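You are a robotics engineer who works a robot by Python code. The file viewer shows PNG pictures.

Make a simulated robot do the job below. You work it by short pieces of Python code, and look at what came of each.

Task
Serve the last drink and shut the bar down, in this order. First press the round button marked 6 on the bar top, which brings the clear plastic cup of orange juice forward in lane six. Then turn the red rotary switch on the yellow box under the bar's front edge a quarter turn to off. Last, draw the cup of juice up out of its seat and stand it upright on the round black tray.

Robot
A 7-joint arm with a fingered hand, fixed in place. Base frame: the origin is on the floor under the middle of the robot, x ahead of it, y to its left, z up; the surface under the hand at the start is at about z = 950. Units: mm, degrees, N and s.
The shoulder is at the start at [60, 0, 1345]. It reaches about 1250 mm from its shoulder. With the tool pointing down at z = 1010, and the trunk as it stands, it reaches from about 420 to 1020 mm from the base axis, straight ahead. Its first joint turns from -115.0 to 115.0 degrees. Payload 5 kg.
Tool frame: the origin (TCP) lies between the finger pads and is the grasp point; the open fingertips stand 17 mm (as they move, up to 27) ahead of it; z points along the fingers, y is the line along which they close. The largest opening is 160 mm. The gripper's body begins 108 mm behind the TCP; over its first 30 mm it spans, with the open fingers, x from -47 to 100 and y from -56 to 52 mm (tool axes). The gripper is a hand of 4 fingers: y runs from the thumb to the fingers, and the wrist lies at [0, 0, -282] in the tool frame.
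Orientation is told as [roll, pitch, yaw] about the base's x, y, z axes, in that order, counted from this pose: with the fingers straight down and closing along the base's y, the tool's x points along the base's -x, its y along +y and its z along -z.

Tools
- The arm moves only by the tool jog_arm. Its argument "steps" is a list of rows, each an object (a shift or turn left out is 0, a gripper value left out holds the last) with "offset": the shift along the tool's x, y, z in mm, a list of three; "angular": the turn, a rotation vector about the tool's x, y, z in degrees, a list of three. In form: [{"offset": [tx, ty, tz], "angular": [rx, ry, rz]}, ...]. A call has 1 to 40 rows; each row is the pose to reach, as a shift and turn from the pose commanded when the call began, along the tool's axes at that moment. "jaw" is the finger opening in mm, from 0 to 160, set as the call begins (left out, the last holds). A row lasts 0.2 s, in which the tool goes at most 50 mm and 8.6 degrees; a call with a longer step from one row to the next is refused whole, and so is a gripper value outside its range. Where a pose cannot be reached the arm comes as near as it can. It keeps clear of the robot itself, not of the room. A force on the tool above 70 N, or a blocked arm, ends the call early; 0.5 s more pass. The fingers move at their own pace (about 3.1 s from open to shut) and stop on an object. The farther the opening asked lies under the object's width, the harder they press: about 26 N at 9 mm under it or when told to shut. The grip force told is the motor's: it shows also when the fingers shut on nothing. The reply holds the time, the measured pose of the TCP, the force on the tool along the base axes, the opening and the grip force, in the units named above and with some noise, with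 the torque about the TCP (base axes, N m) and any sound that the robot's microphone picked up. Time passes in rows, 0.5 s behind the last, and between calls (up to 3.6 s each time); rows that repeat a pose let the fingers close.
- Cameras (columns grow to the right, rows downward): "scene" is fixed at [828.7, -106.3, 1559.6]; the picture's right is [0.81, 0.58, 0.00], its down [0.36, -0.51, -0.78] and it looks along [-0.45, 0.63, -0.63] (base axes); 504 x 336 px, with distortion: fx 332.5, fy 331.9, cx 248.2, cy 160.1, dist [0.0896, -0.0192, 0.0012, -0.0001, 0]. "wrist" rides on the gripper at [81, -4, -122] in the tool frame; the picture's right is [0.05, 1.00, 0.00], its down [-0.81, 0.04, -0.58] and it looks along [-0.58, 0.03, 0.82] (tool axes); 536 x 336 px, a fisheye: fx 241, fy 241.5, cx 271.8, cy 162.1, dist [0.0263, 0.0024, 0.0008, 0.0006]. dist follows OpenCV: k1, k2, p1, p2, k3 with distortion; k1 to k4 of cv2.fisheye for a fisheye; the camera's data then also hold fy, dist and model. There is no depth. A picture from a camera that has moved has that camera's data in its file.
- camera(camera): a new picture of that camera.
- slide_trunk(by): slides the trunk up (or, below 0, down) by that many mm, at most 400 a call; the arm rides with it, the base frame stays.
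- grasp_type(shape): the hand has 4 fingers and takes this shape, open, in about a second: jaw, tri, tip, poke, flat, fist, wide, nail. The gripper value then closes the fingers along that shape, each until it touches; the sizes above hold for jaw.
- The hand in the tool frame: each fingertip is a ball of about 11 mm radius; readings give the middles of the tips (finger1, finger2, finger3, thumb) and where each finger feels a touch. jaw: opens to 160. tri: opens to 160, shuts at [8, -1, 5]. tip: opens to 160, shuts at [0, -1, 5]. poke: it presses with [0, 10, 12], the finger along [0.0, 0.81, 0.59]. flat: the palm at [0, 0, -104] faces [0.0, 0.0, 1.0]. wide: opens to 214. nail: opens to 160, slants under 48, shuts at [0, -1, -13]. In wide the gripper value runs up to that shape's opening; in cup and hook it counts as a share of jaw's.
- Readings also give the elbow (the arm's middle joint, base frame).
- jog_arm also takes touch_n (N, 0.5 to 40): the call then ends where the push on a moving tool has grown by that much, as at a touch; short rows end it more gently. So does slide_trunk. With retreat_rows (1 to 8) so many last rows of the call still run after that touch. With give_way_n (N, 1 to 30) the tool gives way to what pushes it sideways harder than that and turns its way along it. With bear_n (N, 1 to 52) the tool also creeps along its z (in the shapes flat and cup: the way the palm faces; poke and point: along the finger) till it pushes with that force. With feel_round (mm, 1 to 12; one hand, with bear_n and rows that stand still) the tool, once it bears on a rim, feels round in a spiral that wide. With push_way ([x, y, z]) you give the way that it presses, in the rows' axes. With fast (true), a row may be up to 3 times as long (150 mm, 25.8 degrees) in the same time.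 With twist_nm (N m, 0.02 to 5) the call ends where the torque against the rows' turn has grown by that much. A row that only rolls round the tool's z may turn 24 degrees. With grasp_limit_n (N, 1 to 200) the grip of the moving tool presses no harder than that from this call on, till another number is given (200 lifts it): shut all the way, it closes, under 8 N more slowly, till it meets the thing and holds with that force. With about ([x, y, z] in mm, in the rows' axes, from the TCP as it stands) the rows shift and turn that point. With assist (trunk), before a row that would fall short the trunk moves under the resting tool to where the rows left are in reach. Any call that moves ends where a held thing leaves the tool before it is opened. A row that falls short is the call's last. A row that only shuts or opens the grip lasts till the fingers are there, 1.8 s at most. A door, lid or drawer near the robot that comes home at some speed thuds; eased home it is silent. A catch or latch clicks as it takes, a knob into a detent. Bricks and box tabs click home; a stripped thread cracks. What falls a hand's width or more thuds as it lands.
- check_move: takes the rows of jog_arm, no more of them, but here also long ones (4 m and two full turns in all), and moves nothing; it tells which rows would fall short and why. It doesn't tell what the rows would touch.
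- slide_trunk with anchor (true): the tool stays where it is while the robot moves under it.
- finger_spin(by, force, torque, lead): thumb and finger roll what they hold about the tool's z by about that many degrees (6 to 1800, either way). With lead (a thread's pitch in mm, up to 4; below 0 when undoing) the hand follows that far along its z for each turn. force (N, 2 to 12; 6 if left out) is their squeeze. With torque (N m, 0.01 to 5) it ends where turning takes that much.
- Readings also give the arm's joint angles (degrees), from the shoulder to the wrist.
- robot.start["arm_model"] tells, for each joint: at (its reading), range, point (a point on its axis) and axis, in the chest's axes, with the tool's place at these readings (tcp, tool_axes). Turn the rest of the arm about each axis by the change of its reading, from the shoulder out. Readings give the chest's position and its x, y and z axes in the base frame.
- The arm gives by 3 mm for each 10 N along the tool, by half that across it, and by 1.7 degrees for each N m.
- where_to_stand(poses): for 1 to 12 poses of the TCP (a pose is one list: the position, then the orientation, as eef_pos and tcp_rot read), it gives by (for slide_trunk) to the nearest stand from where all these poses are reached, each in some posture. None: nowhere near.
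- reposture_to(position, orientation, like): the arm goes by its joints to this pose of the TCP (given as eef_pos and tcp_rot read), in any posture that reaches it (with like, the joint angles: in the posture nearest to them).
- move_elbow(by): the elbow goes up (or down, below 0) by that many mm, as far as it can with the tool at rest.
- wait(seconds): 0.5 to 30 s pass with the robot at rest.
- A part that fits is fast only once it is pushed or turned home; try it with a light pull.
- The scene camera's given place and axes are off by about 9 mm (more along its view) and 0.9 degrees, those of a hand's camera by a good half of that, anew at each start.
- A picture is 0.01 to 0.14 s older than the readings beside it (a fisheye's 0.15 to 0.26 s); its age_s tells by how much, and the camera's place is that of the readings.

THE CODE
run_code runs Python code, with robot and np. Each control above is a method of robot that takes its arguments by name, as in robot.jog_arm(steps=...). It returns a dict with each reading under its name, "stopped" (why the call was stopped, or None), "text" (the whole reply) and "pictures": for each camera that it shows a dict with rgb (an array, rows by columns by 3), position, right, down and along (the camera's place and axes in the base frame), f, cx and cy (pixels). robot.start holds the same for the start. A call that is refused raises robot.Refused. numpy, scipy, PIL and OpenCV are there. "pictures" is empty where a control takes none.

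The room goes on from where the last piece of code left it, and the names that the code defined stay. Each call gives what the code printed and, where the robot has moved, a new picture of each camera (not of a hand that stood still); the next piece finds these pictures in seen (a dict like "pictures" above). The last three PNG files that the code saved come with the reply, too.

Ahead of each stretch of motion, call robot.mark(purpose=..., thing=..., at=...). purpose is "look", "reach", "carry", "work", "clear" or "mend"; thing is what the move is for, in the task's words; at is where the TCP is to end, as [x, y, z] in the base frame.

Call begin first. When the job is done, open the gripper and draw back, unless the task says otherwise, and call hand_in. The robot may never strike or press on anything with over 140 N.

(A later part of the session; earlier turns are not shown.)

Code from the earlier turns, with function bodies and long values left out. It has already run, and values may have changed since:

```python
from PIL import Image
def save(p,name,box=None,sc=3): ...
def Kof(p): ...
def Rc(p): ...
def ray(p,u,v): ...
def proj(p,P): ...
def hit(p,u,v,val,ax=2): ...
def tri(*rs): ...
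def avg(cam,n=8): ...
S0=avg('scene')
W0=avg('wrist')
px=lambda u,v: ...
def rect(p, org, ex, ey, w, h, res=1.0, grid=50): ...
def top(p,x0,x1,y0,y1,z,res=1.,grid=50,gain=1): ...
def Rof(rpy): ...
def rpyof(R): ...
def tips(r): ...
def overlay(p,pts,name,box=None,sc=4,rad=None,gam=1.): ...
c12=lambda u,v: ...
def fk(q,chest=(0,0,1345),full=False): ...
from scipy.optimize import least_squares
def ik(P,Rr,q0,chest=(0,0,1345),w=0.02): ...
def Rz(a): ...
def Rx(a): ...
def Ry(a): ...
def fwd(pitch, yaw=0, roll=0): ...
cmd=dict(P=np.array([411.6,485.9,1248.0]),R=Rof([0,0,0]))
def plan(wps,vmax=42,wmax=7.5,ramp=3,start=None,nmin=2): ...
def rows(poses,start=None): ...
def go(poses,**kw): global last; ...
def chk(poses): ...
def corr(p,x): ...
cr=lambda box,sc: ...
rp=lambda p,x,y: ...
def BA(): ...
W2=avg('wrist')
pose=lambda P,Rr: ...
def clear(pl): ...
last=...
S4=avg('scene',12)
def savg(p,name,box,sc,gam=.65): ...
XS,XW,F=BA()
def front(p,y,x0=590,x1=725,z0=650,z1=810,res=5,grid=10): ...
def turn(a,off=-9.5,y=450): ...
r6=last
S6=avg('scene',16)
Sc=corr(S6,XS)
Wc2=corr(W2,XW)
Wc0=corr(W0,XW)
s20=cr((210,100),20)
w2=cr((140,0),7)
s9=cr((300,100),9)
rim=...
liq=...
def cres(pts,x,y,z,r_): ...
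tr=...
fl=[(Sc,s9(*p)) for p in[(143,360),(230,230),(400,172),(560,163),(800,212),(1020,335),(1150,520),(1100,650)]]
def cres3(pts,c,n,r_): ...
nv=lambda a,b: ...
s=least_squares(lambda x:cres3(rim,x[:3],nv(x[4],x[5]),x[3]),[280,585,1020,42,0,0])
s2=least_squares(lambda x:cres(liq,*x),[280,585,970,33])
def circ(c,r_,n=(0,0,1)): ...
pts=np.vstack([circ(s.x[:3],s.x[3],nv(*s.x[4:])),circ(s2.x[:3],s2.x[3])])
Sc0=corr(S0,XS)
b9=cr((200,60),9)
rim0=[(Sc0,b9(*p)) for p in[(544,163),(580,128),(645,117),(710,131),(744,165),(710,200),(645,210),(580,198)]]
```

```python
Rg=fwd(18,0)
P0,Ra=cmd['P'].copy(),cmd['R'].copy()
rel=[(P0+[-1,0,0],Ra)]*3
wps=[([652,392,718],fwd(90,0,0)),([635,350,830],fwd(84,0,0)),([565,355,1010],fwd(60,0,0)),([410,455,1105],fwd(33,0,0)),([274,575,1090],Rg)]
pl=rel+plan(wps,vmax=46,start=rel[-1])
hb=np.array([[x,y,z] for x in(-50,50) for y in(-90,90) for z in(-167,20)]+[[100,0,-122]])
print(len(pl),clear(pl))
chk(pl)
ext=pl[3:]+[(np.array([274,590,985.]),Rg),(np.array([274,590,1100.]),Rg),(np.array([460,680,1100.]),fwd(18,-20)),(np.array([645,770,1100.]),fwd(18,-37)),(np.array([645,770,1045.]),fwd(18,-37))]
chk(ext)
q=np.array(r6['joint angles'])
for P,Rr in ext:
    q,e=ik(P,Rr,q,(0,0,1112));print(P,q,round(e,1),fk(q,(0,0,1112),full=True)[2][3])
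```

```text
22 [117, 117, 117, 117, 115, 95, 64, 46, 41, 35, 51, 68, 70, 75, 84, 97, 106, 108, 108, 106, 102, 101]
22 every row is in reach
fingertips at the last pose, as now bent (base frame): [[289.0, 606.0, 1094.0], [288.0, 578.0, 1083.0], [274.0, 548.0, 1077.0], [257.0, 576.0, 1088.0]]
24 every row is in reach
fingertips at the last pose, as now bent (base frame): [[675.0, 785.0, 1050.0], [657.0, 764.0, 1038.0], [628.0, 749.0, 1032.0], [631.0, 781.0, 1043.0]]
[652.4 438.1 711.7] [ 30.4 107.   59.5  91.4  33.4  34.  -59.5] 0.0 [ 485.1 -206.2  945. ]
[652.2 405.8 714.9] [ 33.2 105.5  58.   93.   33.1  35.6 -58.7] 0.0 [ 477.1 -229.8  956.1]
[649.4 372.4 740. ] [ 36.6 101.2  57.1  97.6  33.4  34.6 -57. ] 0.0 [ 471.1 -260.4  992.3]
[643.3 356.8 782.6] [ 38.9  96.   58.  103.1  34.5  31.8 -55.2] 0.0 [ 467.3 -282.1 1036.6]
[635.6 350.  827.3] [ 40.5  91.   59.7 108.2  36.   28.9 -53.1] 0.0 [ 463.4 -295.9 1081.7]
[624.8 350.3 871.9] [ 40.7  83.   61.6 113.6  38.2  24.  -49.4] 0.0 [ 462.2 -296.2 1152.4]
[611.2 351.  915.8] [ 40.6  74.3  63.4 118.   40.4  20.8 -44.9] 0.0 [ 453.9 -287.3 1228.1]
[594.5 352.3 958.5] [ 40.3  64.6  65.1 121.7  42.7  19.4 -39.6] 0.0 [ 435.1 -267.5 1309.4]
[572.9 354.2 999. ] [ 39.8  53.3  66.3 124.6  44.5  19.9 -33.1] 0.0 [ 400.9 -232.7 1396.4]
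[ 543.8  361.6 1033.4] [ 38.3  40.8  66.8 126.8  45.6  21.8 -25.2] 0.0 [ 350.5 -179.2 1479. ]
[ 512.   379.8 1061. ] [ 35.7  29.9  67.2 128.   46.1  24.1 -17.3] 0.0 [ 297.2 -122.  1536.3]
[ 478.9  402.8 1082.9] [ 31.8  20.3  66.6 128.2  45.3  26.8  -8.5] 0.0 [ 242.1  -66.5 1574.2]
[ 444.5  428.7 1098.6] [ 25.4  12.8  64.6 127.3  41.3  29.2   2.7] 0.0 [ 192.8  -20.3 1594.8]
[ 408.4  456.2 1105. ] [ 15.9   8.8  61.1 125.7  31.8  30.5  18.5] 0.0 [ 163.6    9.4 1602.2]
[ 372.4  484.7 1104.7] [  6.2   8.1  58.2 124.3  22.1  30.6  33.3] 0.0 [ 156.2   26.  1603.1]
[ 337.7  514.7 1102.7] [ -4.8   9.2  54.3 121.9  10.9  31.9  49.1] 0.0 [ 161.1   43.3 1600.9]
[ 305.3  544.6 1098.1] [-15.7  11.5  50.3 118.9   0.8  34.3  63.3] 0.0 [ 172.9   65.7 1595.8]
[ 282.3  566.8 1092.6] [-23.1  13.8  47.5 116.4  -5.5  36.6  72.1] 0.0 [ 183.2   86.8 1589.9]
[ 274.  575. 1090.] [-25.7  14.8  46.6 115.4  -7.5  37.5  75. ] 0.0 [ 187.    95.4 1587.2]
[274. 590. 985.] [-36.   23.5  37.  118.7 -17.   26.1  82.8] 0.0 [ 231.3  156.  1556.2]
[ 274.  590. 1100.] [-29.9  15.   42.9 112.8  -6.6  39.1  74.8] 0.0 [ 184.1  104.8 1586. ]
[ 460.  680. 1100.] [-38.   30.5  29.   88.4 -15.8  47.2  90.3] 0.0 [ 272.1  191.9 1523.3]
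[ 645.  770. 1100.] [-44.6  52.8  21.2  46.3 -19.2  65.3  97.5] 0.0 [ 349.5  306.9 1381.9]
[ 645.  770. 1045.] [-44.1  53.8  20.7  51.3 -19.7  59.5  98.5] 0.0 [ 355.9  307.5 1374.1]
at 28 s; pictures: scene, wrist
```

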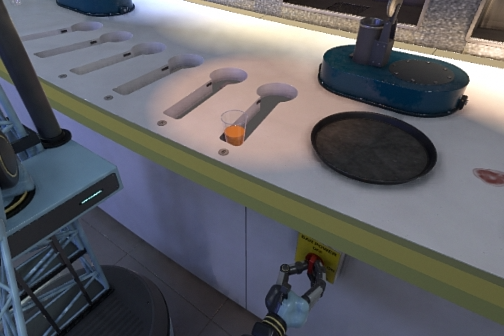

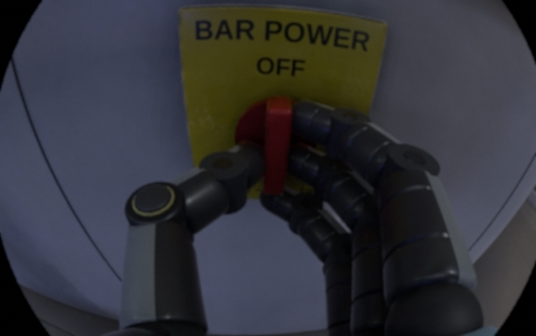

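```python
robot.mark(purpose='clear',thing='red rotary switch',at=[652,385,714])
P0,Ra=cmd['P'].copy(),cmd['R'].copy()
pl=[(P0+[-1,0,.5],Ra)]*4+[(P0+[-1,-d,.5+d*.03],Ra) for d in(4,16,36,55,65)]
r=go(pl,jaw=116)
```

```text
time: 29.8
eef_pos: [652.0, 386.2, 712.6]
tcp_rot: [92.4, 89.1, 2.7]
force: [-1.0, 0.0, -0.7]
moment: [0.0, -0.02, 0.0]
width: 107.4
finger_force: 0.0
shape: jaw
fingertips: [[30.6, 68.0, 7.1], [0.3, 65.7, 6.9], [-29.2, 65.8, 7.0], [0.2, -71.3, 3.6]]
joint angles: [34.6, 104.6, 56.7, 93.2, 32.8, 37.4, -59.1]
elbow: [469.0, -242.7, 964.1]
joints allow a turn about the tool's z of: [250.0, -10.0]
trunk travel left (down, up): [-469.0, 521.0]
chest position: [0.0, 0.1, 1112.0]
chest axes: [[1.0, 0.0001, -0.0001], [-0.0001, 1.0, -0.0001], [0.0001, 0.0001, 1.0]]
err [-0.4  1.2 -1.4] [0.  0.1 0. ]
at 30 s; pictures: scene, wrist
```

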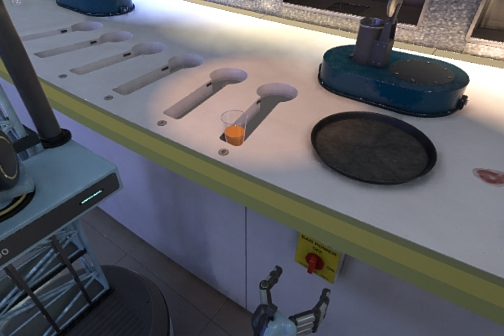

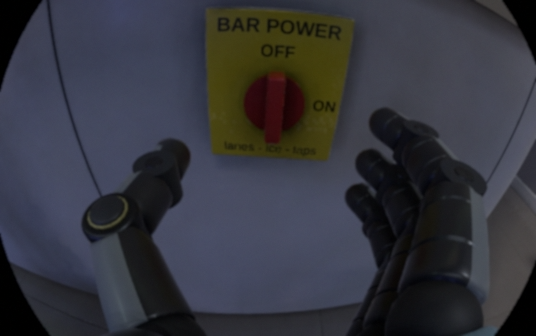

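```python
W7=avg('wrist',6)
Image.fromarray(front(corr(W7,XW),448)).save('a.png')
wps=[([635,352,830],fwd(84,0,0)),([565,358,1005],fwd(60,0,0)),([410,458,1098],fwd(33,0,0)),([274,580,1085],Rg)]
pl=plan(wps,vmax=44)
print(len(pl),clear(pl))
t=robot.check_move(steps=rows(pl))['text'];print(t)
if t.startswith('every row'):
    robot.mark(purpose='reach',thing='clear plastic cup of orange juice',at=[274,580,1085])
    r=go(pl)
```

```text
19 [109, 86, 59, 44, 39, 33, 44, 65, 66, 67, 73, 84, 95, 100, 101, 102, 100, 97, 96]
every row is in reach
fingertips at the last pose, as now bent (base frame): [[344.0, 611.0, 1088.0], [342.0, 583.0, 1078.0], [342.0, 554.0, 1070.0], [201.0, 582.0, 1081.0]]
time: 34.6
eef_pos: [272.6, 580.0, 1083.6]
tcp_rot: [0.0, 18.0, -90.0]
force: [0.4, 0.1, -0.4]
moment: [-0.01, 0.01, 0.01]
width: 117.0
finger_force: 0.0
shape: jaw
fingertips: [[31.2, 69.7, 7.3], [0.5, 69.1, 6.7], [-30.0, 67.8, 6.3], [0.2, -71.3, 3.6]]
joint angles: [-8.0, 27.7, 73.4, 115.4, -33.9, 42.0, 98.0]
elbow: [293.8, 76.8, 1550.3]
joints allow a turn about the tool's z of: [100.0, -300.0]
trunk travel left (down, up): [-469.0, 521.0]
chest position: [-1.1, 0.2, 1113.8]
chest axes: [[1.0, 0.0, 0.0], [0.0, 1.0, -0.0002], [0.0, 0.0002, 1.0]]
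err [-1.4  0.  -1.4] [0. 0. 0.]
at 35 s; pictures: scene, wrist, a.png
```

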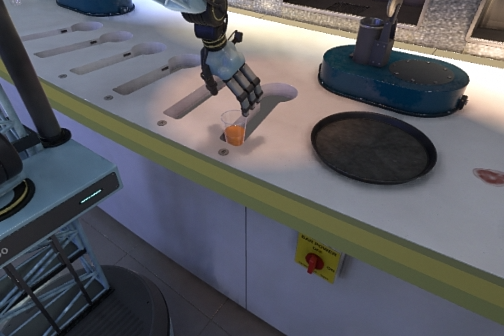

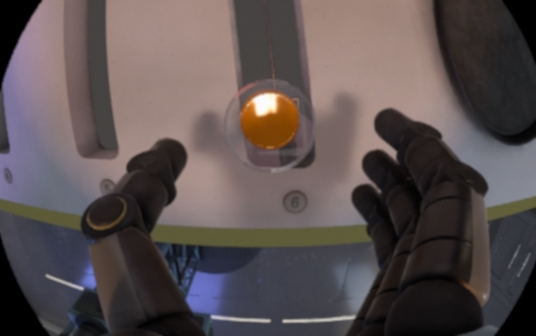

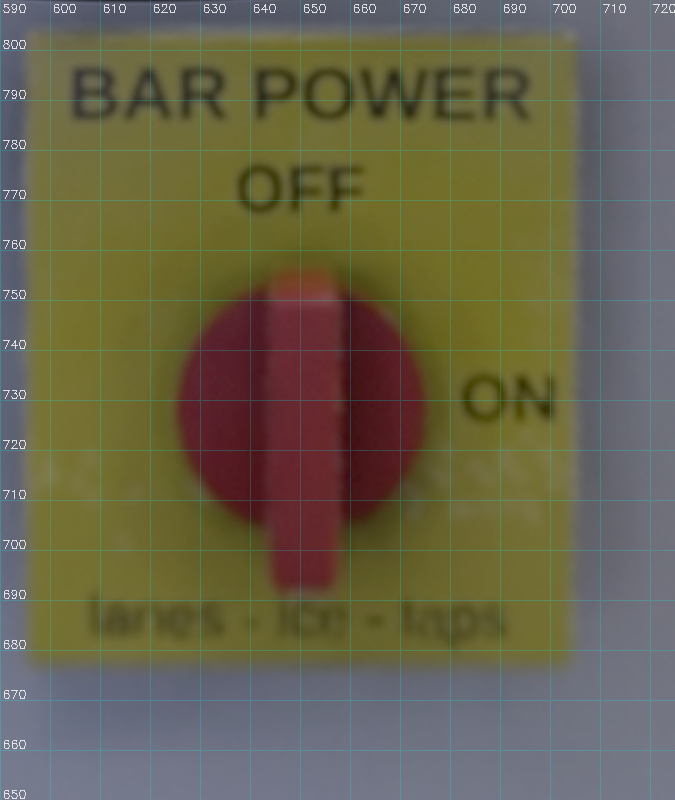

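```python
r8=last
W8=avg('wrist',12);S8=avg('scene',12)
savg(W8,'a.png',(205,60,335,220),7,1.0)
Image.fromarray(top(corr(W8,XW),190,370,470,670,951.5,5,10)).save('b.png')
```

```text
at 35 s; pictures: a.png, b.png
```

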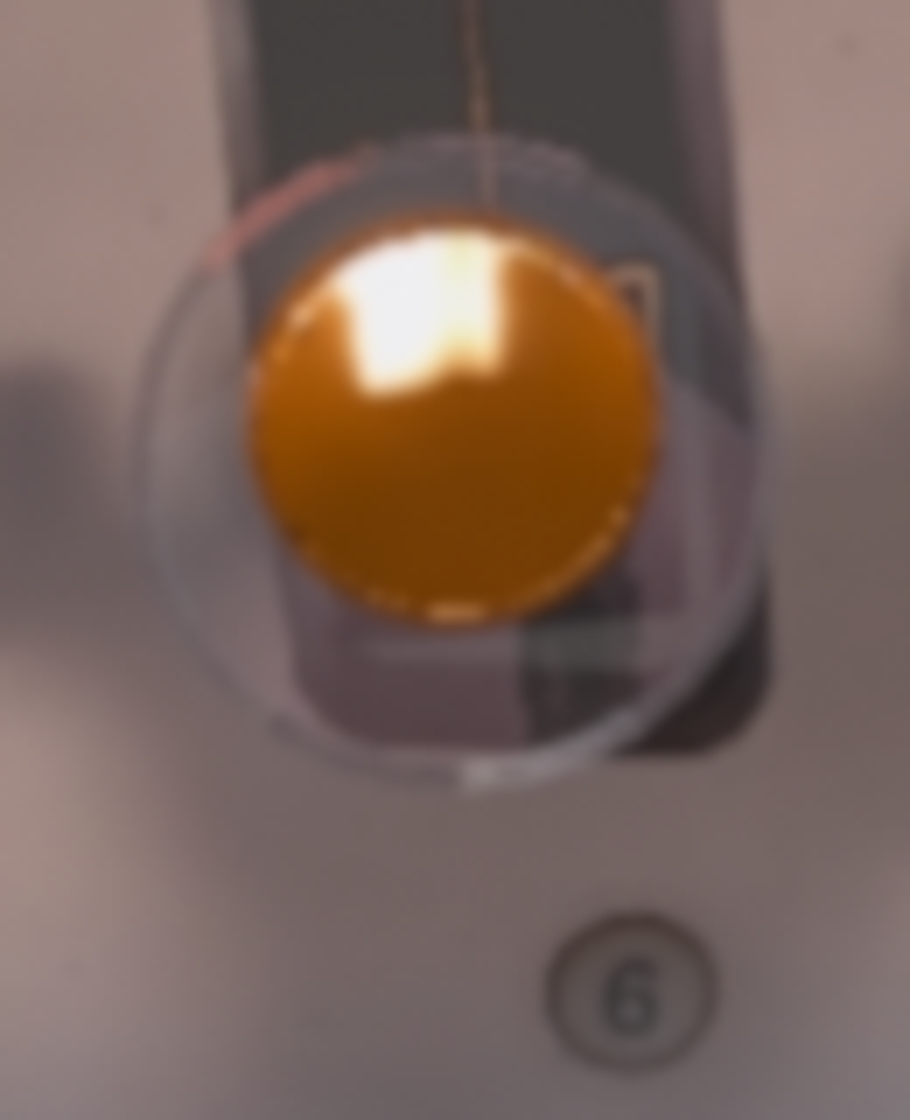

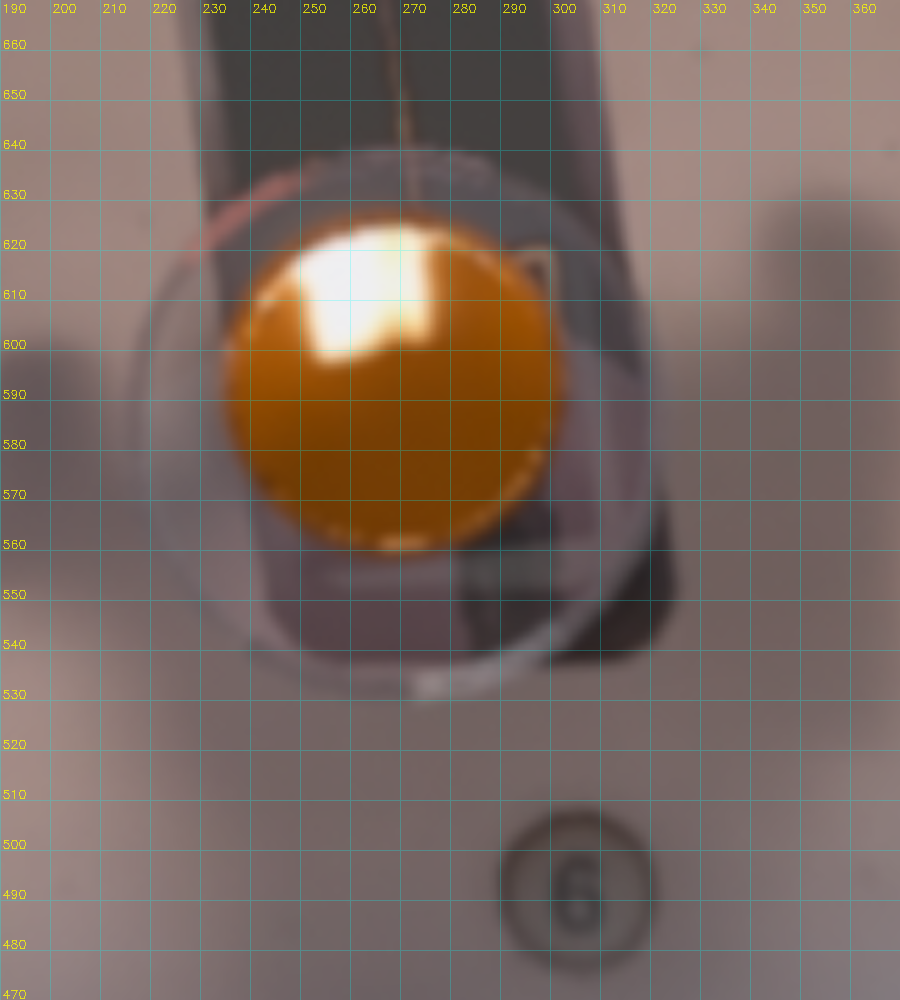

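```python
Wc8=corr(W8,XW);w8=cr((205,60),7)
rim8=[(Wc8,w8(*p)) for p in[(143,450),(165,315),(270,200),(450,142),(570,165),(765,450),(740,600),(620,728),(480,778),(290,730),(175,590)]]
liq8=[(Wc8,w8(*p)) for p in[(250,410),(310,272),(450,212),(600,265),(662,410),(610,555),(455,625),(305,560)]]
s=least_squares(lambda x:cres(rim[:10]+rim8,*x),[270,593,1010,42]);print(s.x,s.fun);cupr=s.x
s=least_squares(lambda x:cres(liq[:8]+liq8,*x),[270,593,960,33]);print(s.x,s.fun)
s=least_squares(lambda x:cres(rim[10:]+rim8,*x),[270,593,1010,42]);print(s.x,s.fun)
Image.fromarray(np.hstack([top(p,440,850,570,980,970,1.3,50,1.5) for p in(Wc8,Wc0,Sc)])).save('a.png')
```

```text
[ 269.   594.2 1010.3   41.9] [-0.8 -0.6  0.5  0.5 -0.3  0.3  0.2 -0.2  0.6  0.2 -0.6  0.9  0.2  0.1
 -0.2 -1.3  0.   0.1  0.9  0.5 -0.9]
[269.3 594.4 957.8  33.3] [-0.6 -0.8  0.5  0.  -1.2 -0.1  0.7 -0.6  0.1  0.2  0.2  0.6 -0.1  0.1
  0.5  0.5]
[ 269.8  595.9 1019.7   39.8] [-2.  -1.3 -1.1 -1.4 -0.1  0.4  0.6  0.7  0.7  0.5  1.7  0.7 -0.  -0.6
 -1.8 -0.4  0.2  1.4  1.5  0.3]
at 35 s; pictures: a.png
```

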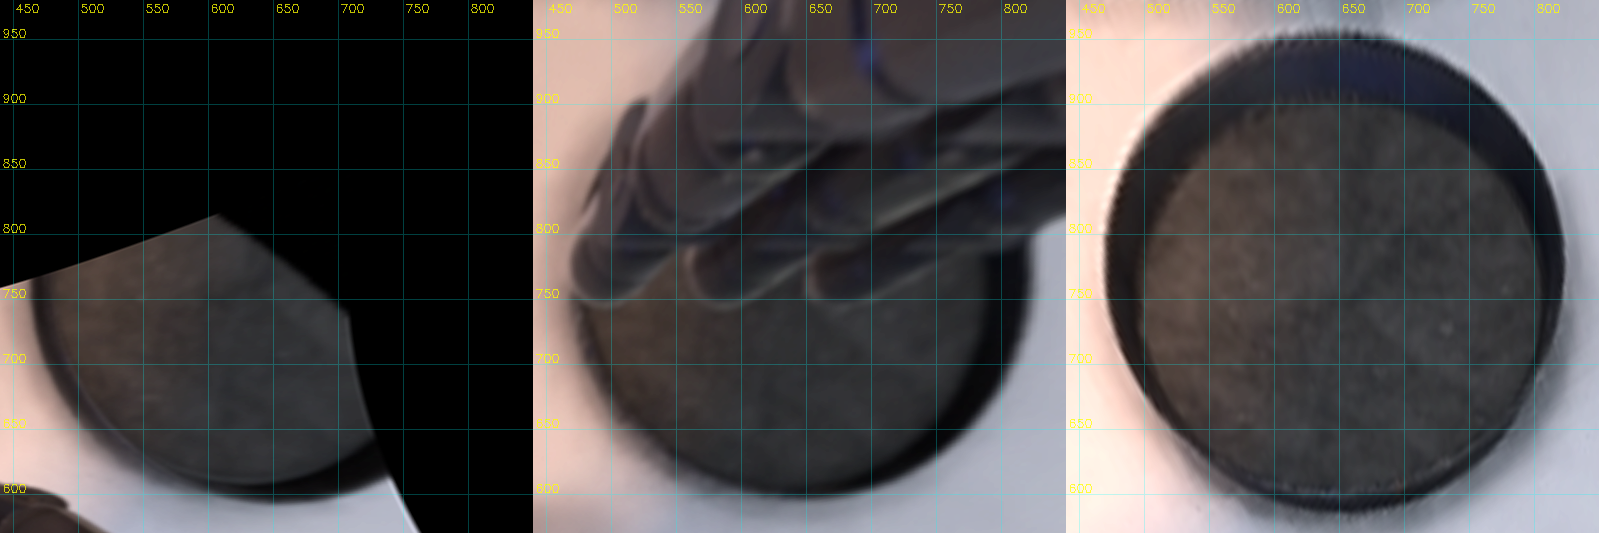

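```python
Rg=fwd(14,0)
Pg=np.array([270.3,593,993.])
robot.mark(purpose='reach',thing='clear plastic cup of orange juice',at=list(map(float,Pg)))
r=go(plan([([271,592,1040],Rg),(Pg,Rg)],vmax=20,ramp=2),jaw=104)
print(tips(r))
```

```text
time: 36.6
eef_pos: [269.6, 592.9, 994.7]
tcp_rot: [0.2, 13.8, -90.2]
force: [-0.1, -0.3, 0.0]
moment: [0.01, 0.02, -0.01]
width: 103.6
finger_force: 0.0
shape: jaw
fingertips: [[30.2, 62.3, 6.9], [0.3, 61.8, 5.5], [-30.7, 61.9, 6.0], [-0.4, -64.0, 4.2]]
joint angles: [-20.7, 34.1, 61.1, 115.4, -42.4, 39.7, 105.3]
elbow: [324.1, 139.7, 1516.7]
joints allow a turn about the tool's z of: [120.0, -300.0]
trunk travel left (down, up): [-469.0, 521.0]
chest position: [-1.1, 0.2, 1113.6]
chest axes: [[1.0, 0.0, 0.0], [0.0, 1.0, -0.0002], [0.0, 0.0002, 1.0]]
err [-0.7 -0.1  1.7] [-0.2 -0.2 -0.2]
[[332.  623.6 995.4]
 [331.4 594.2 989.6]
 [331.4 564.2 981.8]
 [205.6 593.8 990.3]]
at 37 s; pictures: scene, wrist
```

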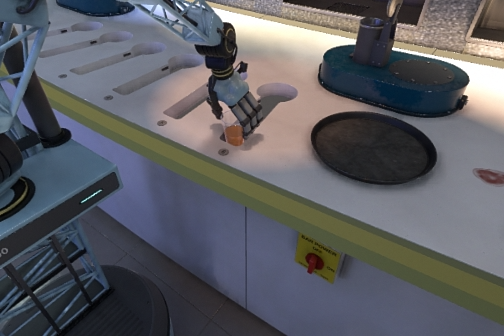

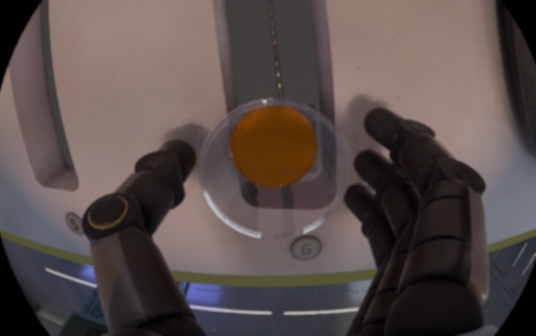

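```python
Pg=np.array([270.5,593.2,990.5])
r=go([(Pg,Rg)]*7,jaw=0,grasp_limit_n=7)
print(tips(r))
```

```text
time: 38.5
eef_pos: [269.5, 593.1, 989.6]
tcp_rot: [0.2, 13.8, -90.2]
force: [0.8, 0.3, -0.3]
mean force: [-0.09, -0.02, -0.07]
moment: [0.02, 0.0, -0.01]
width: 70.3
finger_force: 0.1
shape: jaw
fingertips: [[30.1, 40.0, 6.2], [-0.7, 45.2, 6.2], [-29.8, 38.7, 6.1], [-0.8, -52.1, 3.5]]
touch: [-, [1.2, 35.1, 5.7], -, [-0.5, -42.9, -20.2]]
joint angles: [-20.9, 34.1, 60.8, 115.7, -42.7, 39.4, 105.5]
elbow: [324.8, 143.3, 1516.9]
joints allow a turn about the tool's z of: [120.0, -300.0]
trunk travel left (down, up): [-469.0, 521.0]
chest position: [-1.0, 0.3, 1113.7]
chest axes: [[1.0, 0.0, -0.0001], [0.0, 1.0, -0.0003], [0.0001, 0.0003, 1.0]]
err [-1.  -0.1 -0.9] [-0.2 -0.2 -0.2]
[[309.6 623.6 990.9]
 [314.7 593.7 983.6]
 [308.1 565.4 976.7]
 [217.4 593.4 985.8]]
at 39 s; pictures: scene, wrist
```

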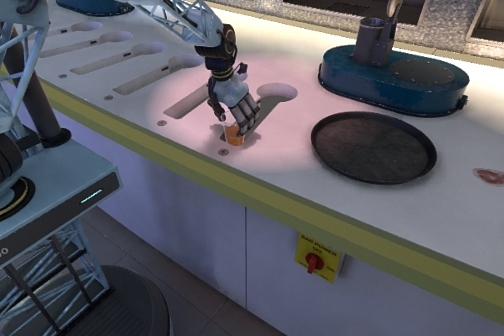

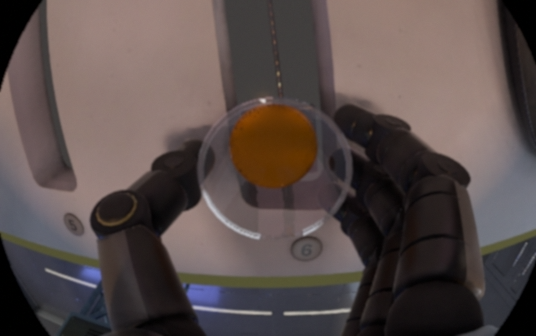

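```python
r=robot.wait(seconds=0.6);last=r;print(r['text']);print(tips(r))
```

```text
time: 39.1
eef_pos: [269.9, 593.1, 989.6]
tcp_rot: [0.2, 13.8, -90.2]
force: [0.4, -0.2, -0.6]
mean force: [0.7, -0.06, -0.1]
moment: [-0.02, 0.0, -0.03]
width: 66.1
finger_force: 4.9
shape: jaw
fingertips: [[29.7, 34.3, 7.4], [-0.7, 45.2, 6.2], [-30.0, 32.5, 6.1], [-0.2, -52.3, 3.9]]
touch: [[24.8, 28.1, 4.5], -, [-25.3, 24.2, 7.3], [-1.4, -43.5, -19.6]]
joint angles: [-20.9, 34.1, 60.8, 115.6, -42.7, 39.4, 105.5]
elbow: [324.8, 143.3, 1516.9]
trunk travel left (down, up): [-469.0, 521.0]
chest position: [-1.0, 0.3, 1113.6]
chest axes: [[1.0, -0.0001, -0.0001], [0.0001, 1.0, -0.0003], [0.0001, 0.0003, 1.0]]
[[304.3 623.6 989.6]
 [315.1 593.7 983.6]
 [302.3 565.3 976.6]
 [217.6 594.1 985.6]]
at 39 s; pictures: scene, wrist
```

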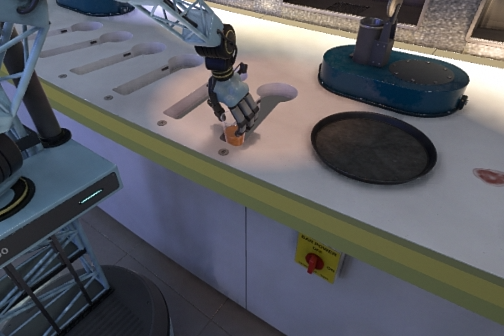

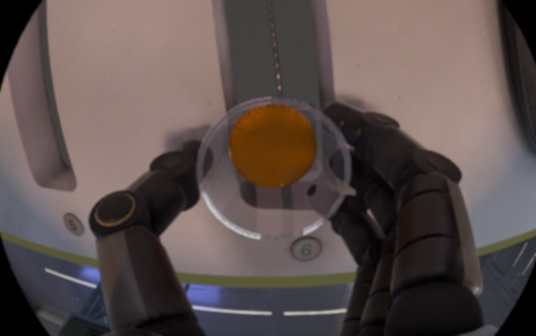

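```python
robot.mark(purpose='carry',thing='clear plastic cup of orange juice',at=[272,594,1095])
zs_=[0,2,6,13,23,36,51,66,80,92,101,105]
pl=[(Pg+[min(z,50)*.04,min(z,50)*.01,z],Rg) for z in zs_]
r=go(pl);r9=r
S9=avg('scene',12);W9=avg('wrist',8)
savg(S9,'a.png',(195,55,275,160),10,.85)
savg(W9,'b.png',(150,70,400,270),4,.85)
```

```text
time: 42.1
eef_pos: [272.6, 595.0, 1094.7]
tcp_rot: [0.2, 13.8, -90.2]
force: [0.3, 0.0, -1.5]
moment: [0.0, -0.01, -0.01]
width: 60.9
finger_force: 7.3
shape: jaw
fingertips: [[30.4, 32.2, 7.2], [0.0, 42.7, 5.2], [-29.8, 30.7, 6.0], [0.2, -49.2, 4.1]]
touch: [[24.0, 26.2, 3.7], [0.8, 32.7, 5.2], [-25.0, 23.7, 5.7], [-1.2, -42.2, -19.1]]
joint angles: [-13.3, 29.4, 70.9, 110.0, -33.5, 49.7, 98.3]
elbow: [300.7, 97.9, 1542.6]
joints allow a turn about the tool's z of: [100.0, -300.0]
trunk travel left (down, up): [-469.0, 521.0]
chest position: [-1.0, 0.4, 1113.5]
chest axes: [[1.0, 0.0, -0.0001], [0.0, 1.0, -0.0003], [0.0001, 0.0003, 1.0]]
err [ 0.1  1.3 -0.8] [-0.2 -0.2 -0.2]
at 42 s; pictures: scene, wrist, a.png, b.png
```

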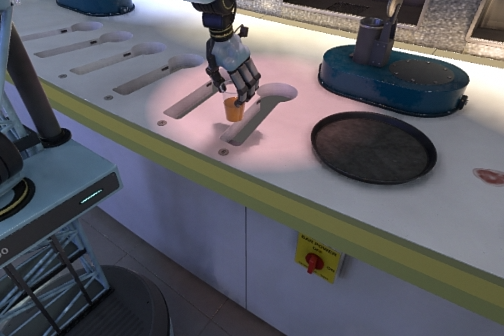

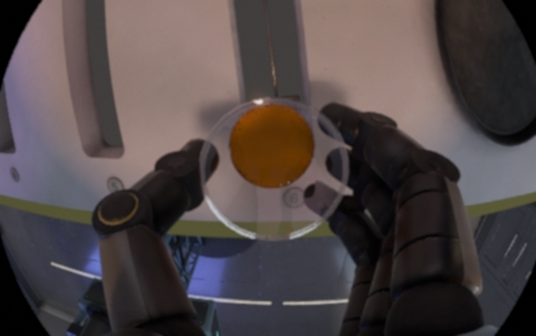

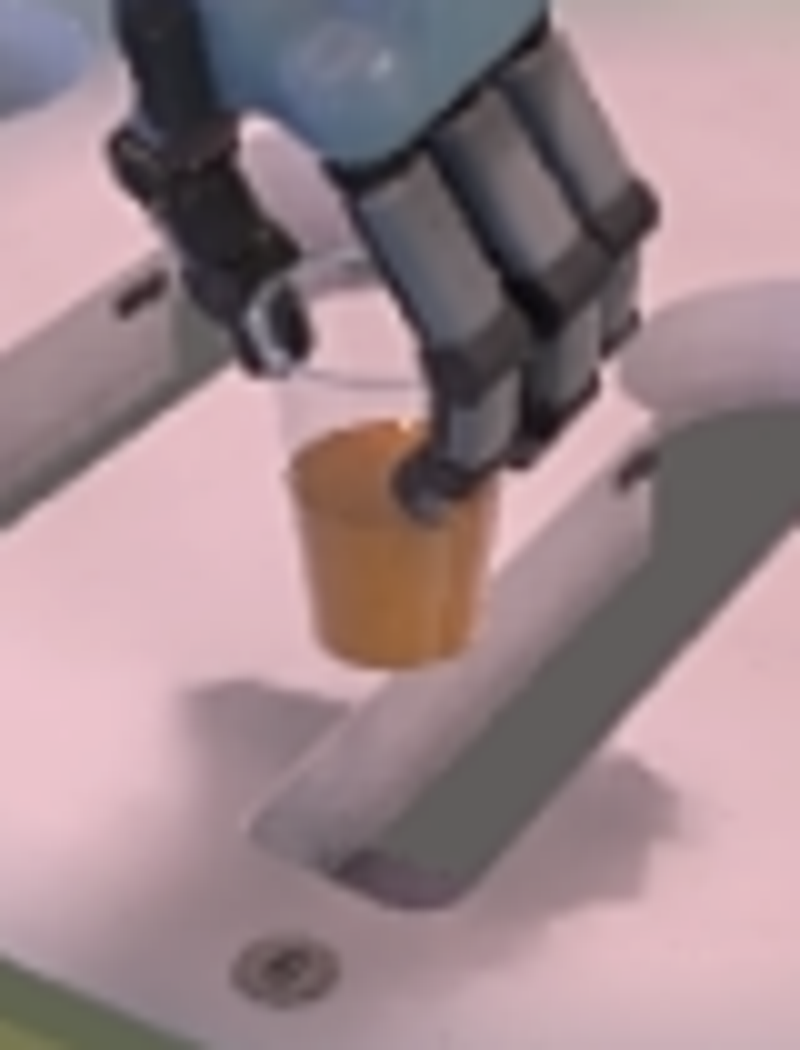

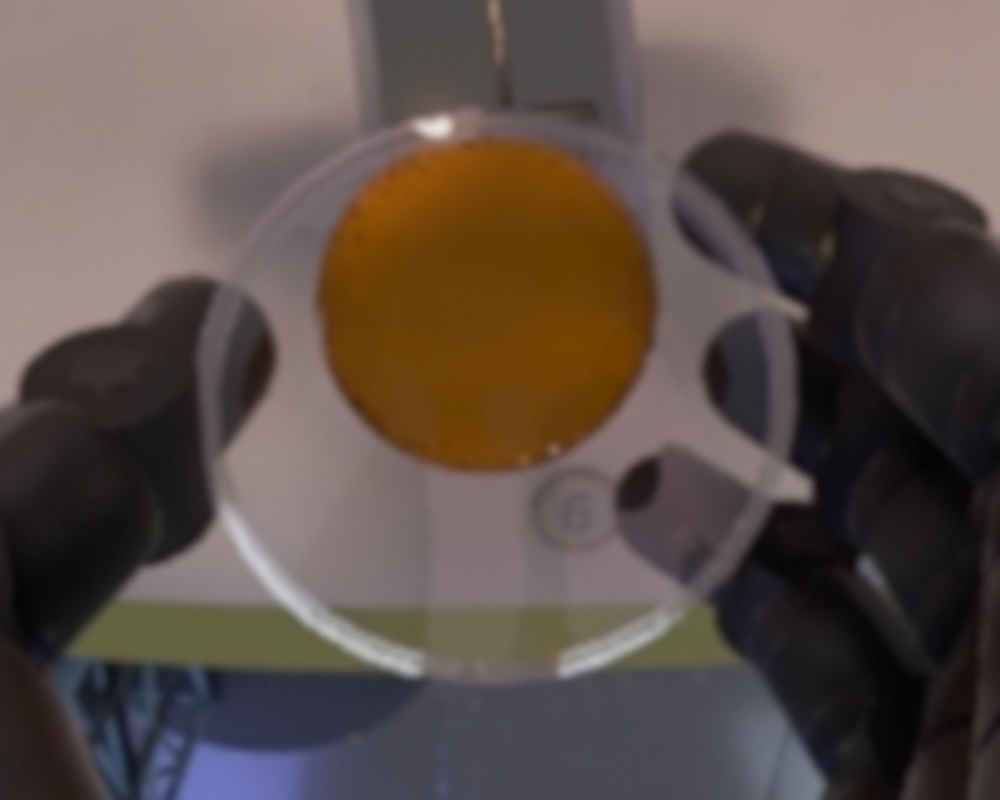

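```python
Sc9=corr(S9,XS);Wc9=corr(W9,XW);s10=cr((195,55),10);w4=cr((150,70),4)
liq9=[(Wc9,w4(*p)) for p in[(320,300),(370,182),(485,137),(605,183),(657,300),(608,422),(488,471),(370,422)]]+[(Sc9,s10(*p)) for p in[(292,470),(320,437),(380,421),(325,515),(497,480)]]
s=least_squares(lambda x:cres(liq9,*x),[270,595,1060,33]);print(s.x,s.fun);cj=s.x
bot=[(Sc9,s10(*p)) for p in[(316,635),(345,660),(395,670),(445,660),(470,635)]]
s=least_squares(lambda x:cres(bot,cj[0],cj[1],*x),[1000,26]);print(s.x,s.fun);zb=s.x[0]
print(least_squares(lambda x:cres(bot,x[0],x[1],zb,x[2]),[270,595,26]).x)
print('hang',r9['eef_pos'][2]-zb)
Rt=fwd(14,-33)
zt=957+r9['eef_pos'][2]-zb
pl=plan([([440,672,1108],fwd(14,-16)),([605,745,1098],fwd(14,-30)),([636,760,zt+14],Rt)],vmax=30,ramp=4)
chk(pl+[(np.array([636,760,zt-10]),Rt),(np.array([615,730,zt+90]),Rt)])
print(np.array([p for p,_ in pl]))
```

```text
[ 271.5  595.1 1063.6   32.3] [-1.   0.4  0.7  0.5 -0.   0.3  0.4 -0.7 -0.3  0.3  0.2  0.8 -1.7]
[1009.    24.8] [ 2.2  1.   0.4 -0.9 -2.7]
[270.1 593.2  24.4]
hang 85.67139292334753
19 every row is in reach
fingertips at the last pose, as now bent (base frame): [[659.0, 738.0, 1133.0], [651.0, 709.0, 1127.0], [626.0, 690.0, 1120.0], [574.0, 758.0, 1129.0]]
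[[ 277.7  596.2 1096.2]
 [ 292.5  603.3 1098.2]
 [ 314.8  613.9 1100.9]
 [ 341.2  626.3 1103.5]
 [ 368.1  638.9 1105.6]
 [ 395.2  651.5 1107.1]
 [ 422.3  663.9 1107.9]
 [ 449.4  676.3 1108. ]
 [ 476.7  688.4 1107.6]
 [ 504.   700.3 1106.8]
 [ 531.4  712.2 1105.6]
 [ 558.7  724.1 1103.7]
 [ 585.8  736.2 1100.9]
 [ 611.5  748.1 1094.9]
 [ 625.8  754.9 1076. ]
 [ 633.4  758.7 1061.7]
 [ 636.   760.  1056.7]]
at 42 s; pictures: scene, wrist
```

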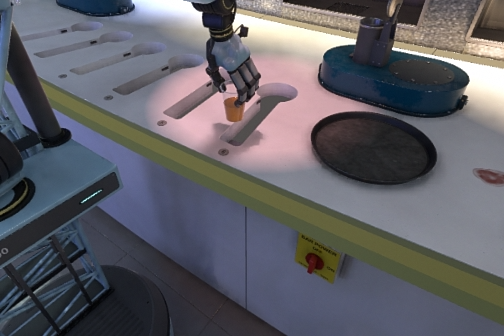

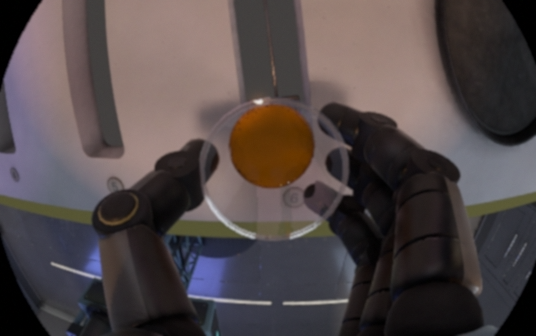

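```python
robot.mark(purpose='carry',thing='clear plastic cup of orange juice',at=[636,760,1042])
pl=plan([([440,672,1099],fwd(14,-16)),([580,735,1086],fwd(14,-28)),([636,760,1056],Rt)],vmax=30,ramp=4)
r=go(pl)
if r['stopped'] is None and r['finger_force']>3:
    P=cmd['P'].copy()
    r=go([(P+[0,0,-z],Rt) for z in np.arange(2,25,2.)],touch_n=2.5)
```

```text
time: 46.1
eef_pos: [634.9, 761.8, 1056.3]
tcp_rot: [-0.2, 13.8, -123.0]
force: [0.6, -0.2, -2.0]
moment: [0.02, 0.0, 0.0]
width: 61.0
finger_force: 7.6
shape: jaw
fingertips: [[30.4, 32.2, 7.2], [0.0, 42.7, 5.2], [-29.8, 30.7, 6.0], [0.2, -49.2, 4.1]]
touch: [[24.0, 26.6, 4.0], [0.9, 34.0, 5.2], [-25.2, 24.0, 5.7], [-0.3, -43.2, -19.0]]
joint angles: [-35.5, 59.5, 46.8, 47.9, -41.8, 70.7, 102.0]
elbow: [405.9, 282.5, 1342.4]
joints allow a turn about the tool's z of: [80.0, -280.0]
trunk travel left (down, up): [-469.0, 521.0]
chest position: [-1.1, 0.5, 1113.6]
chest axes: [[1.0, 0.0, -0.0002], [0.0, 1.0, -0.0003], [0.0002, 0.0003, 1.0]]
err [-1.1  1.8  0.3] [-0.1  0.3  0. ]
time: 48.3
eef_pos: [635.6, 761.5, 1042.6]
tcp_rot: [-0.2, 13.8, -123.0]
force: [-0.2, 0.7, -0.4]
moment: [-0.01, 0.01, 0.0]
width: 61.0
finger_force: 7.4
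shape: jaw
fingertips: [[30.1, 32.0, 6.9], [0.0, 42.7, 5.2], [-29.8, 30.7, 6.0], [0.2, -49.2, 4.1]]
touch: [[23.8, 25.8, 3.9], [1.2, 32.7, 4.1], [-24.8, 24.2, 6.1], [-0.9, -43.8, -19.0]]
joint angles: [-35.3, 59.8, 46.3, 49.1, -41.8, 69.4, 102.4]
elbow: [406.4, 281.0, 1338.9]
joints allow a turn about the tool's z of: [80.0, -280.0]
trunk travel left (down, up): [-468.0, 522.0]
chest position: [-1.1, 0.5, 1113.5]
chest axes: [[1.0, 0.0, -0.0002], [0.0, 1.0, -0.0004], [0.0002, 0.0004, 1.0]]
stopped in row 9: the force on the tool changed by as much as was asked; the commanded pose now lies on the row's line, as far along as the tool got
err [0. 0. 0.] [0. 0. 0.]
at 48 s; pictures: scene, wrist
```

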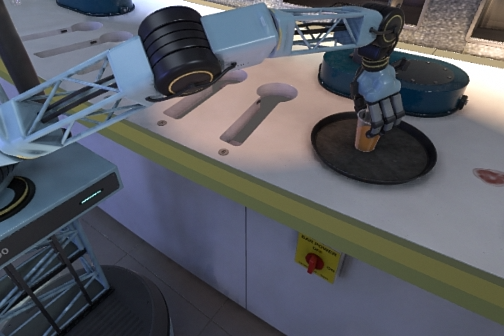

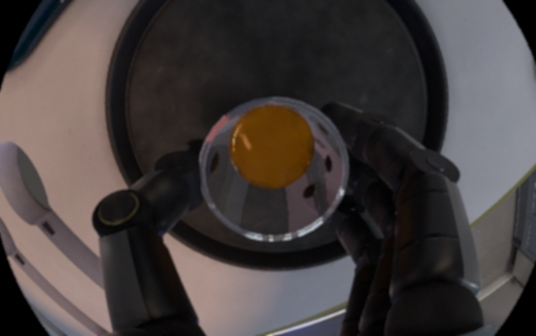

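```python
robot.mark(purpose='clear',thing='clear plastic cup of orange juice',at=[590,690,1150])
P=cmd['P'].copy();Ra=cmd['R'].copy()
r=go([(P,Ra)],jaw=116)
print(tips(r))
ft=np.array(r['fingertips'])
if ft[:3,1].min()>56 and ft[3,1]<-60:
    pl=plan([(P+[-1,-2,45],Ra),(P+[-45,-70,108],fwd(18,-33))],vmax=28,ramp=3)
    r=go(pl)
```

```text
time: 50.5
eef_pos: [635.4, 761.0, 1042.7]
tcp_rot: [-0.2, 13.8, -123.0]
force: [0.5, 0.6, -0.1]
mean force: [-0.03, 0.19, -0.11]
moment: [0.01, -0.01, 0.03]
width: 117.3
finger_force: 0.0
shape: jaw
fingertips: [[30.8, 68.0, 7.5], [0.1, 68.5, 7.6], [-30.2, 67.6, 6.7], [1.0, -71.8, 4.1]]
joint angles: [-35.2, 59.7, 46.3, 49.3, -41.7, 69.3, 102.4]
elbow: [404.2, 285.9, 1339.5]
joints allow a turn about the tool's z of: [80.0, -280.0]
trunk travel left (down, up): [-468.0, 522.0]
chest position: [-1.2, 0.5, 1113.6]
chest axes: [[1.0, 0.0, -0.0001], [0.0, 1.0, -0.0004], [0.0001, 0.0004, 1.0]]
err [-0.2 -0.5  0.1] [0. 0. 0.]
[[ 709.7  750.6 1042.5]
 [ 693.9  725.4 1035.1]
 [ 677.   701.  1028.8]
 [ 576.2  801.7 1039.2]]
time: 52.6
eef_pos: [589.8, 690.6, 1150.6]
tcp_rot: [0.4, 18.1, -123.0]
force: [-0.7, 0.6, 0.0]
moment: [0.02, 0.01, 0.01]
width: 117.2
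finger_force: 0.1
shape: jaw
fingertips: [[30.8, 68.0, 7.5], [0.1, 68.5, 7.6], [-30.2, 67.6, 6.7], [0.4, -71.1, 3.9]]
joint angles: [-25.4, 43.6, 49.9, 69.3, -37.9, 63.5, 106.8]
elbow: [373.8, 186.7, 1454.5]
joints allow a turn about the tool's z of: [100.0, -290.0]
trunk travel left (down, up): [-468.0, 522.0]
chest position: [-1.1, 0.4, 1113.8]
chest axes: [[1.0, 0.0001, -0.0002], [-0.0001, 1.0, -0.0002], [0.0002, 0.0002, 1.0]]
err [-0.8 -0.9  0. ] [-0.1 -0.4 -0.1]
at 53 s; pictures: scene, wrist
```

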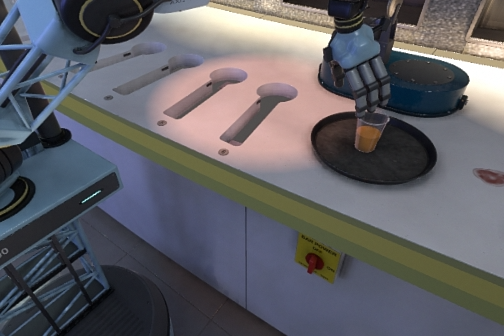

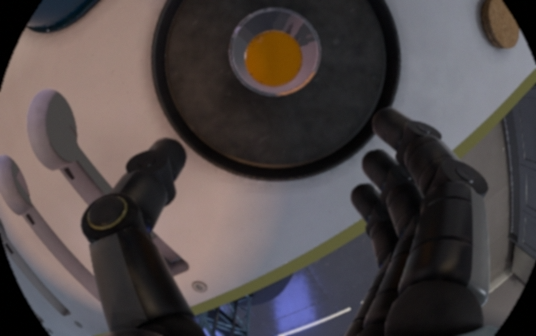

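```python
SA=avg('scene',12);WA=avg('wrist',8)
savg(SA,'a.png',(200,80,460,300),5,.7)
pts=np.vstack([circ([636,763,1062],42),circ([636,763,1010],33)])
overlay(corr(WA,XW),pts,'b.png',(200,0,350,120),7,None,.7)
overlay(corr(SA,XS),np.vstack([pts,circ([636,763,956],25)]),'c.png',(340,100,405,165),14,None,.7)
print(tips(last))
```

```text
[[ 664.   679.9 1153.5]
 [ 648.5  655.2 1143.9]
 [ 632.   631.3 1135.3]
 [ 531.1  730.8 1146.5]]
at 53 s; pictures: a.png, b.png, c.png
```

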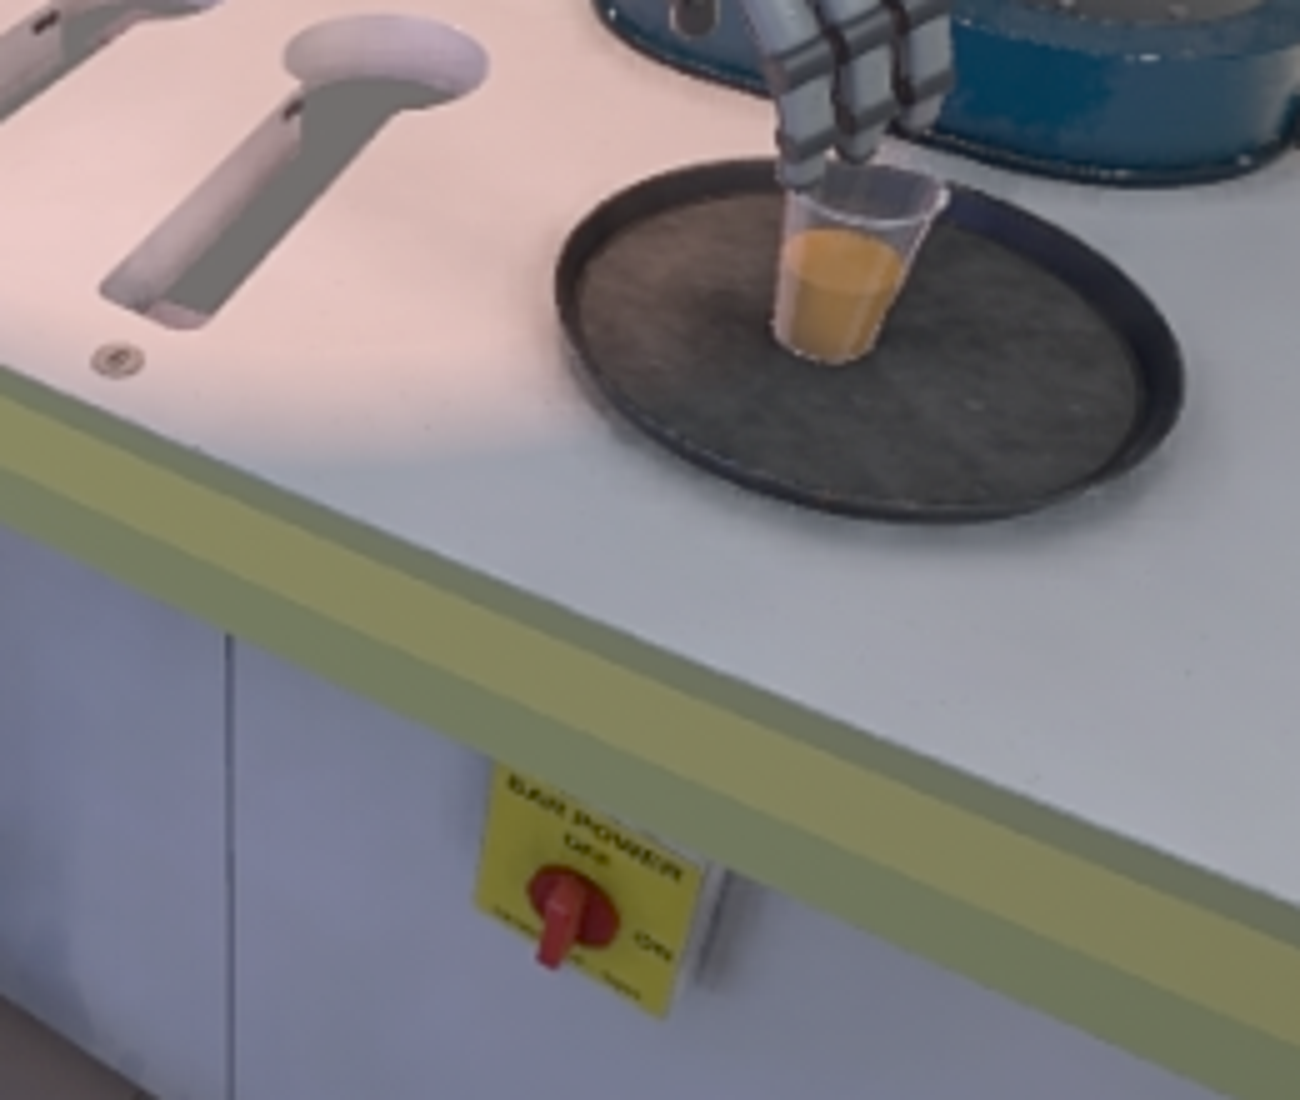

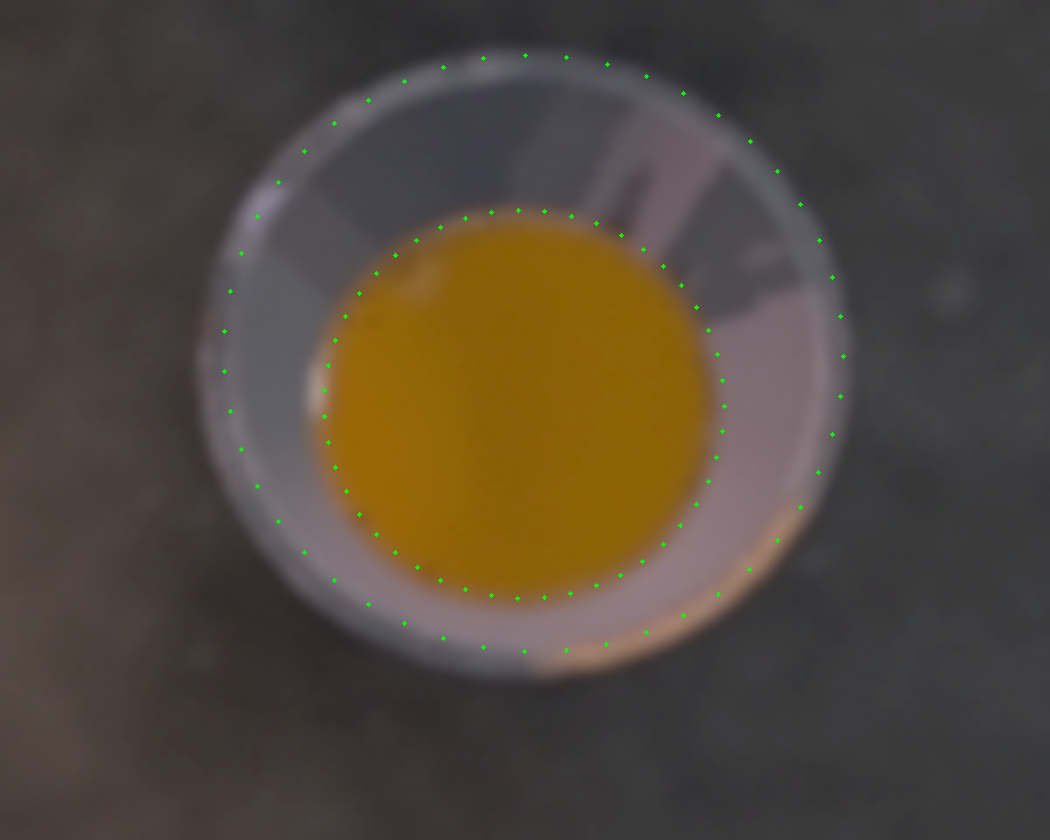

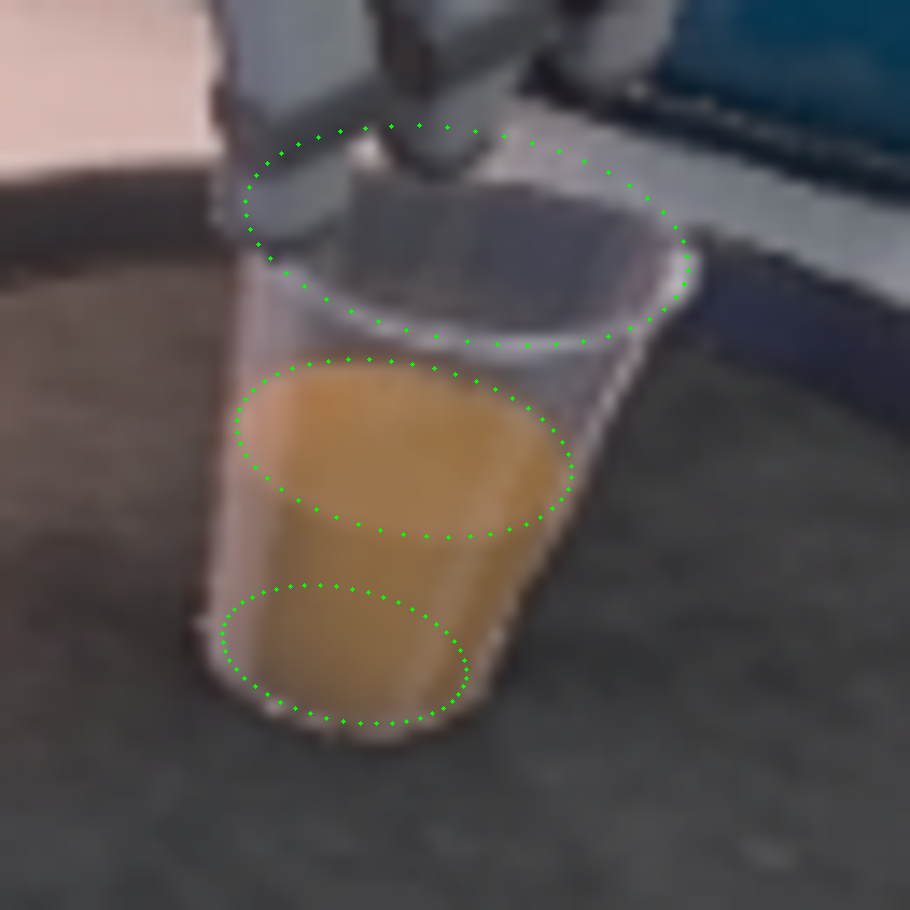

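Request:
hand_in()

```text
Handed in.
```

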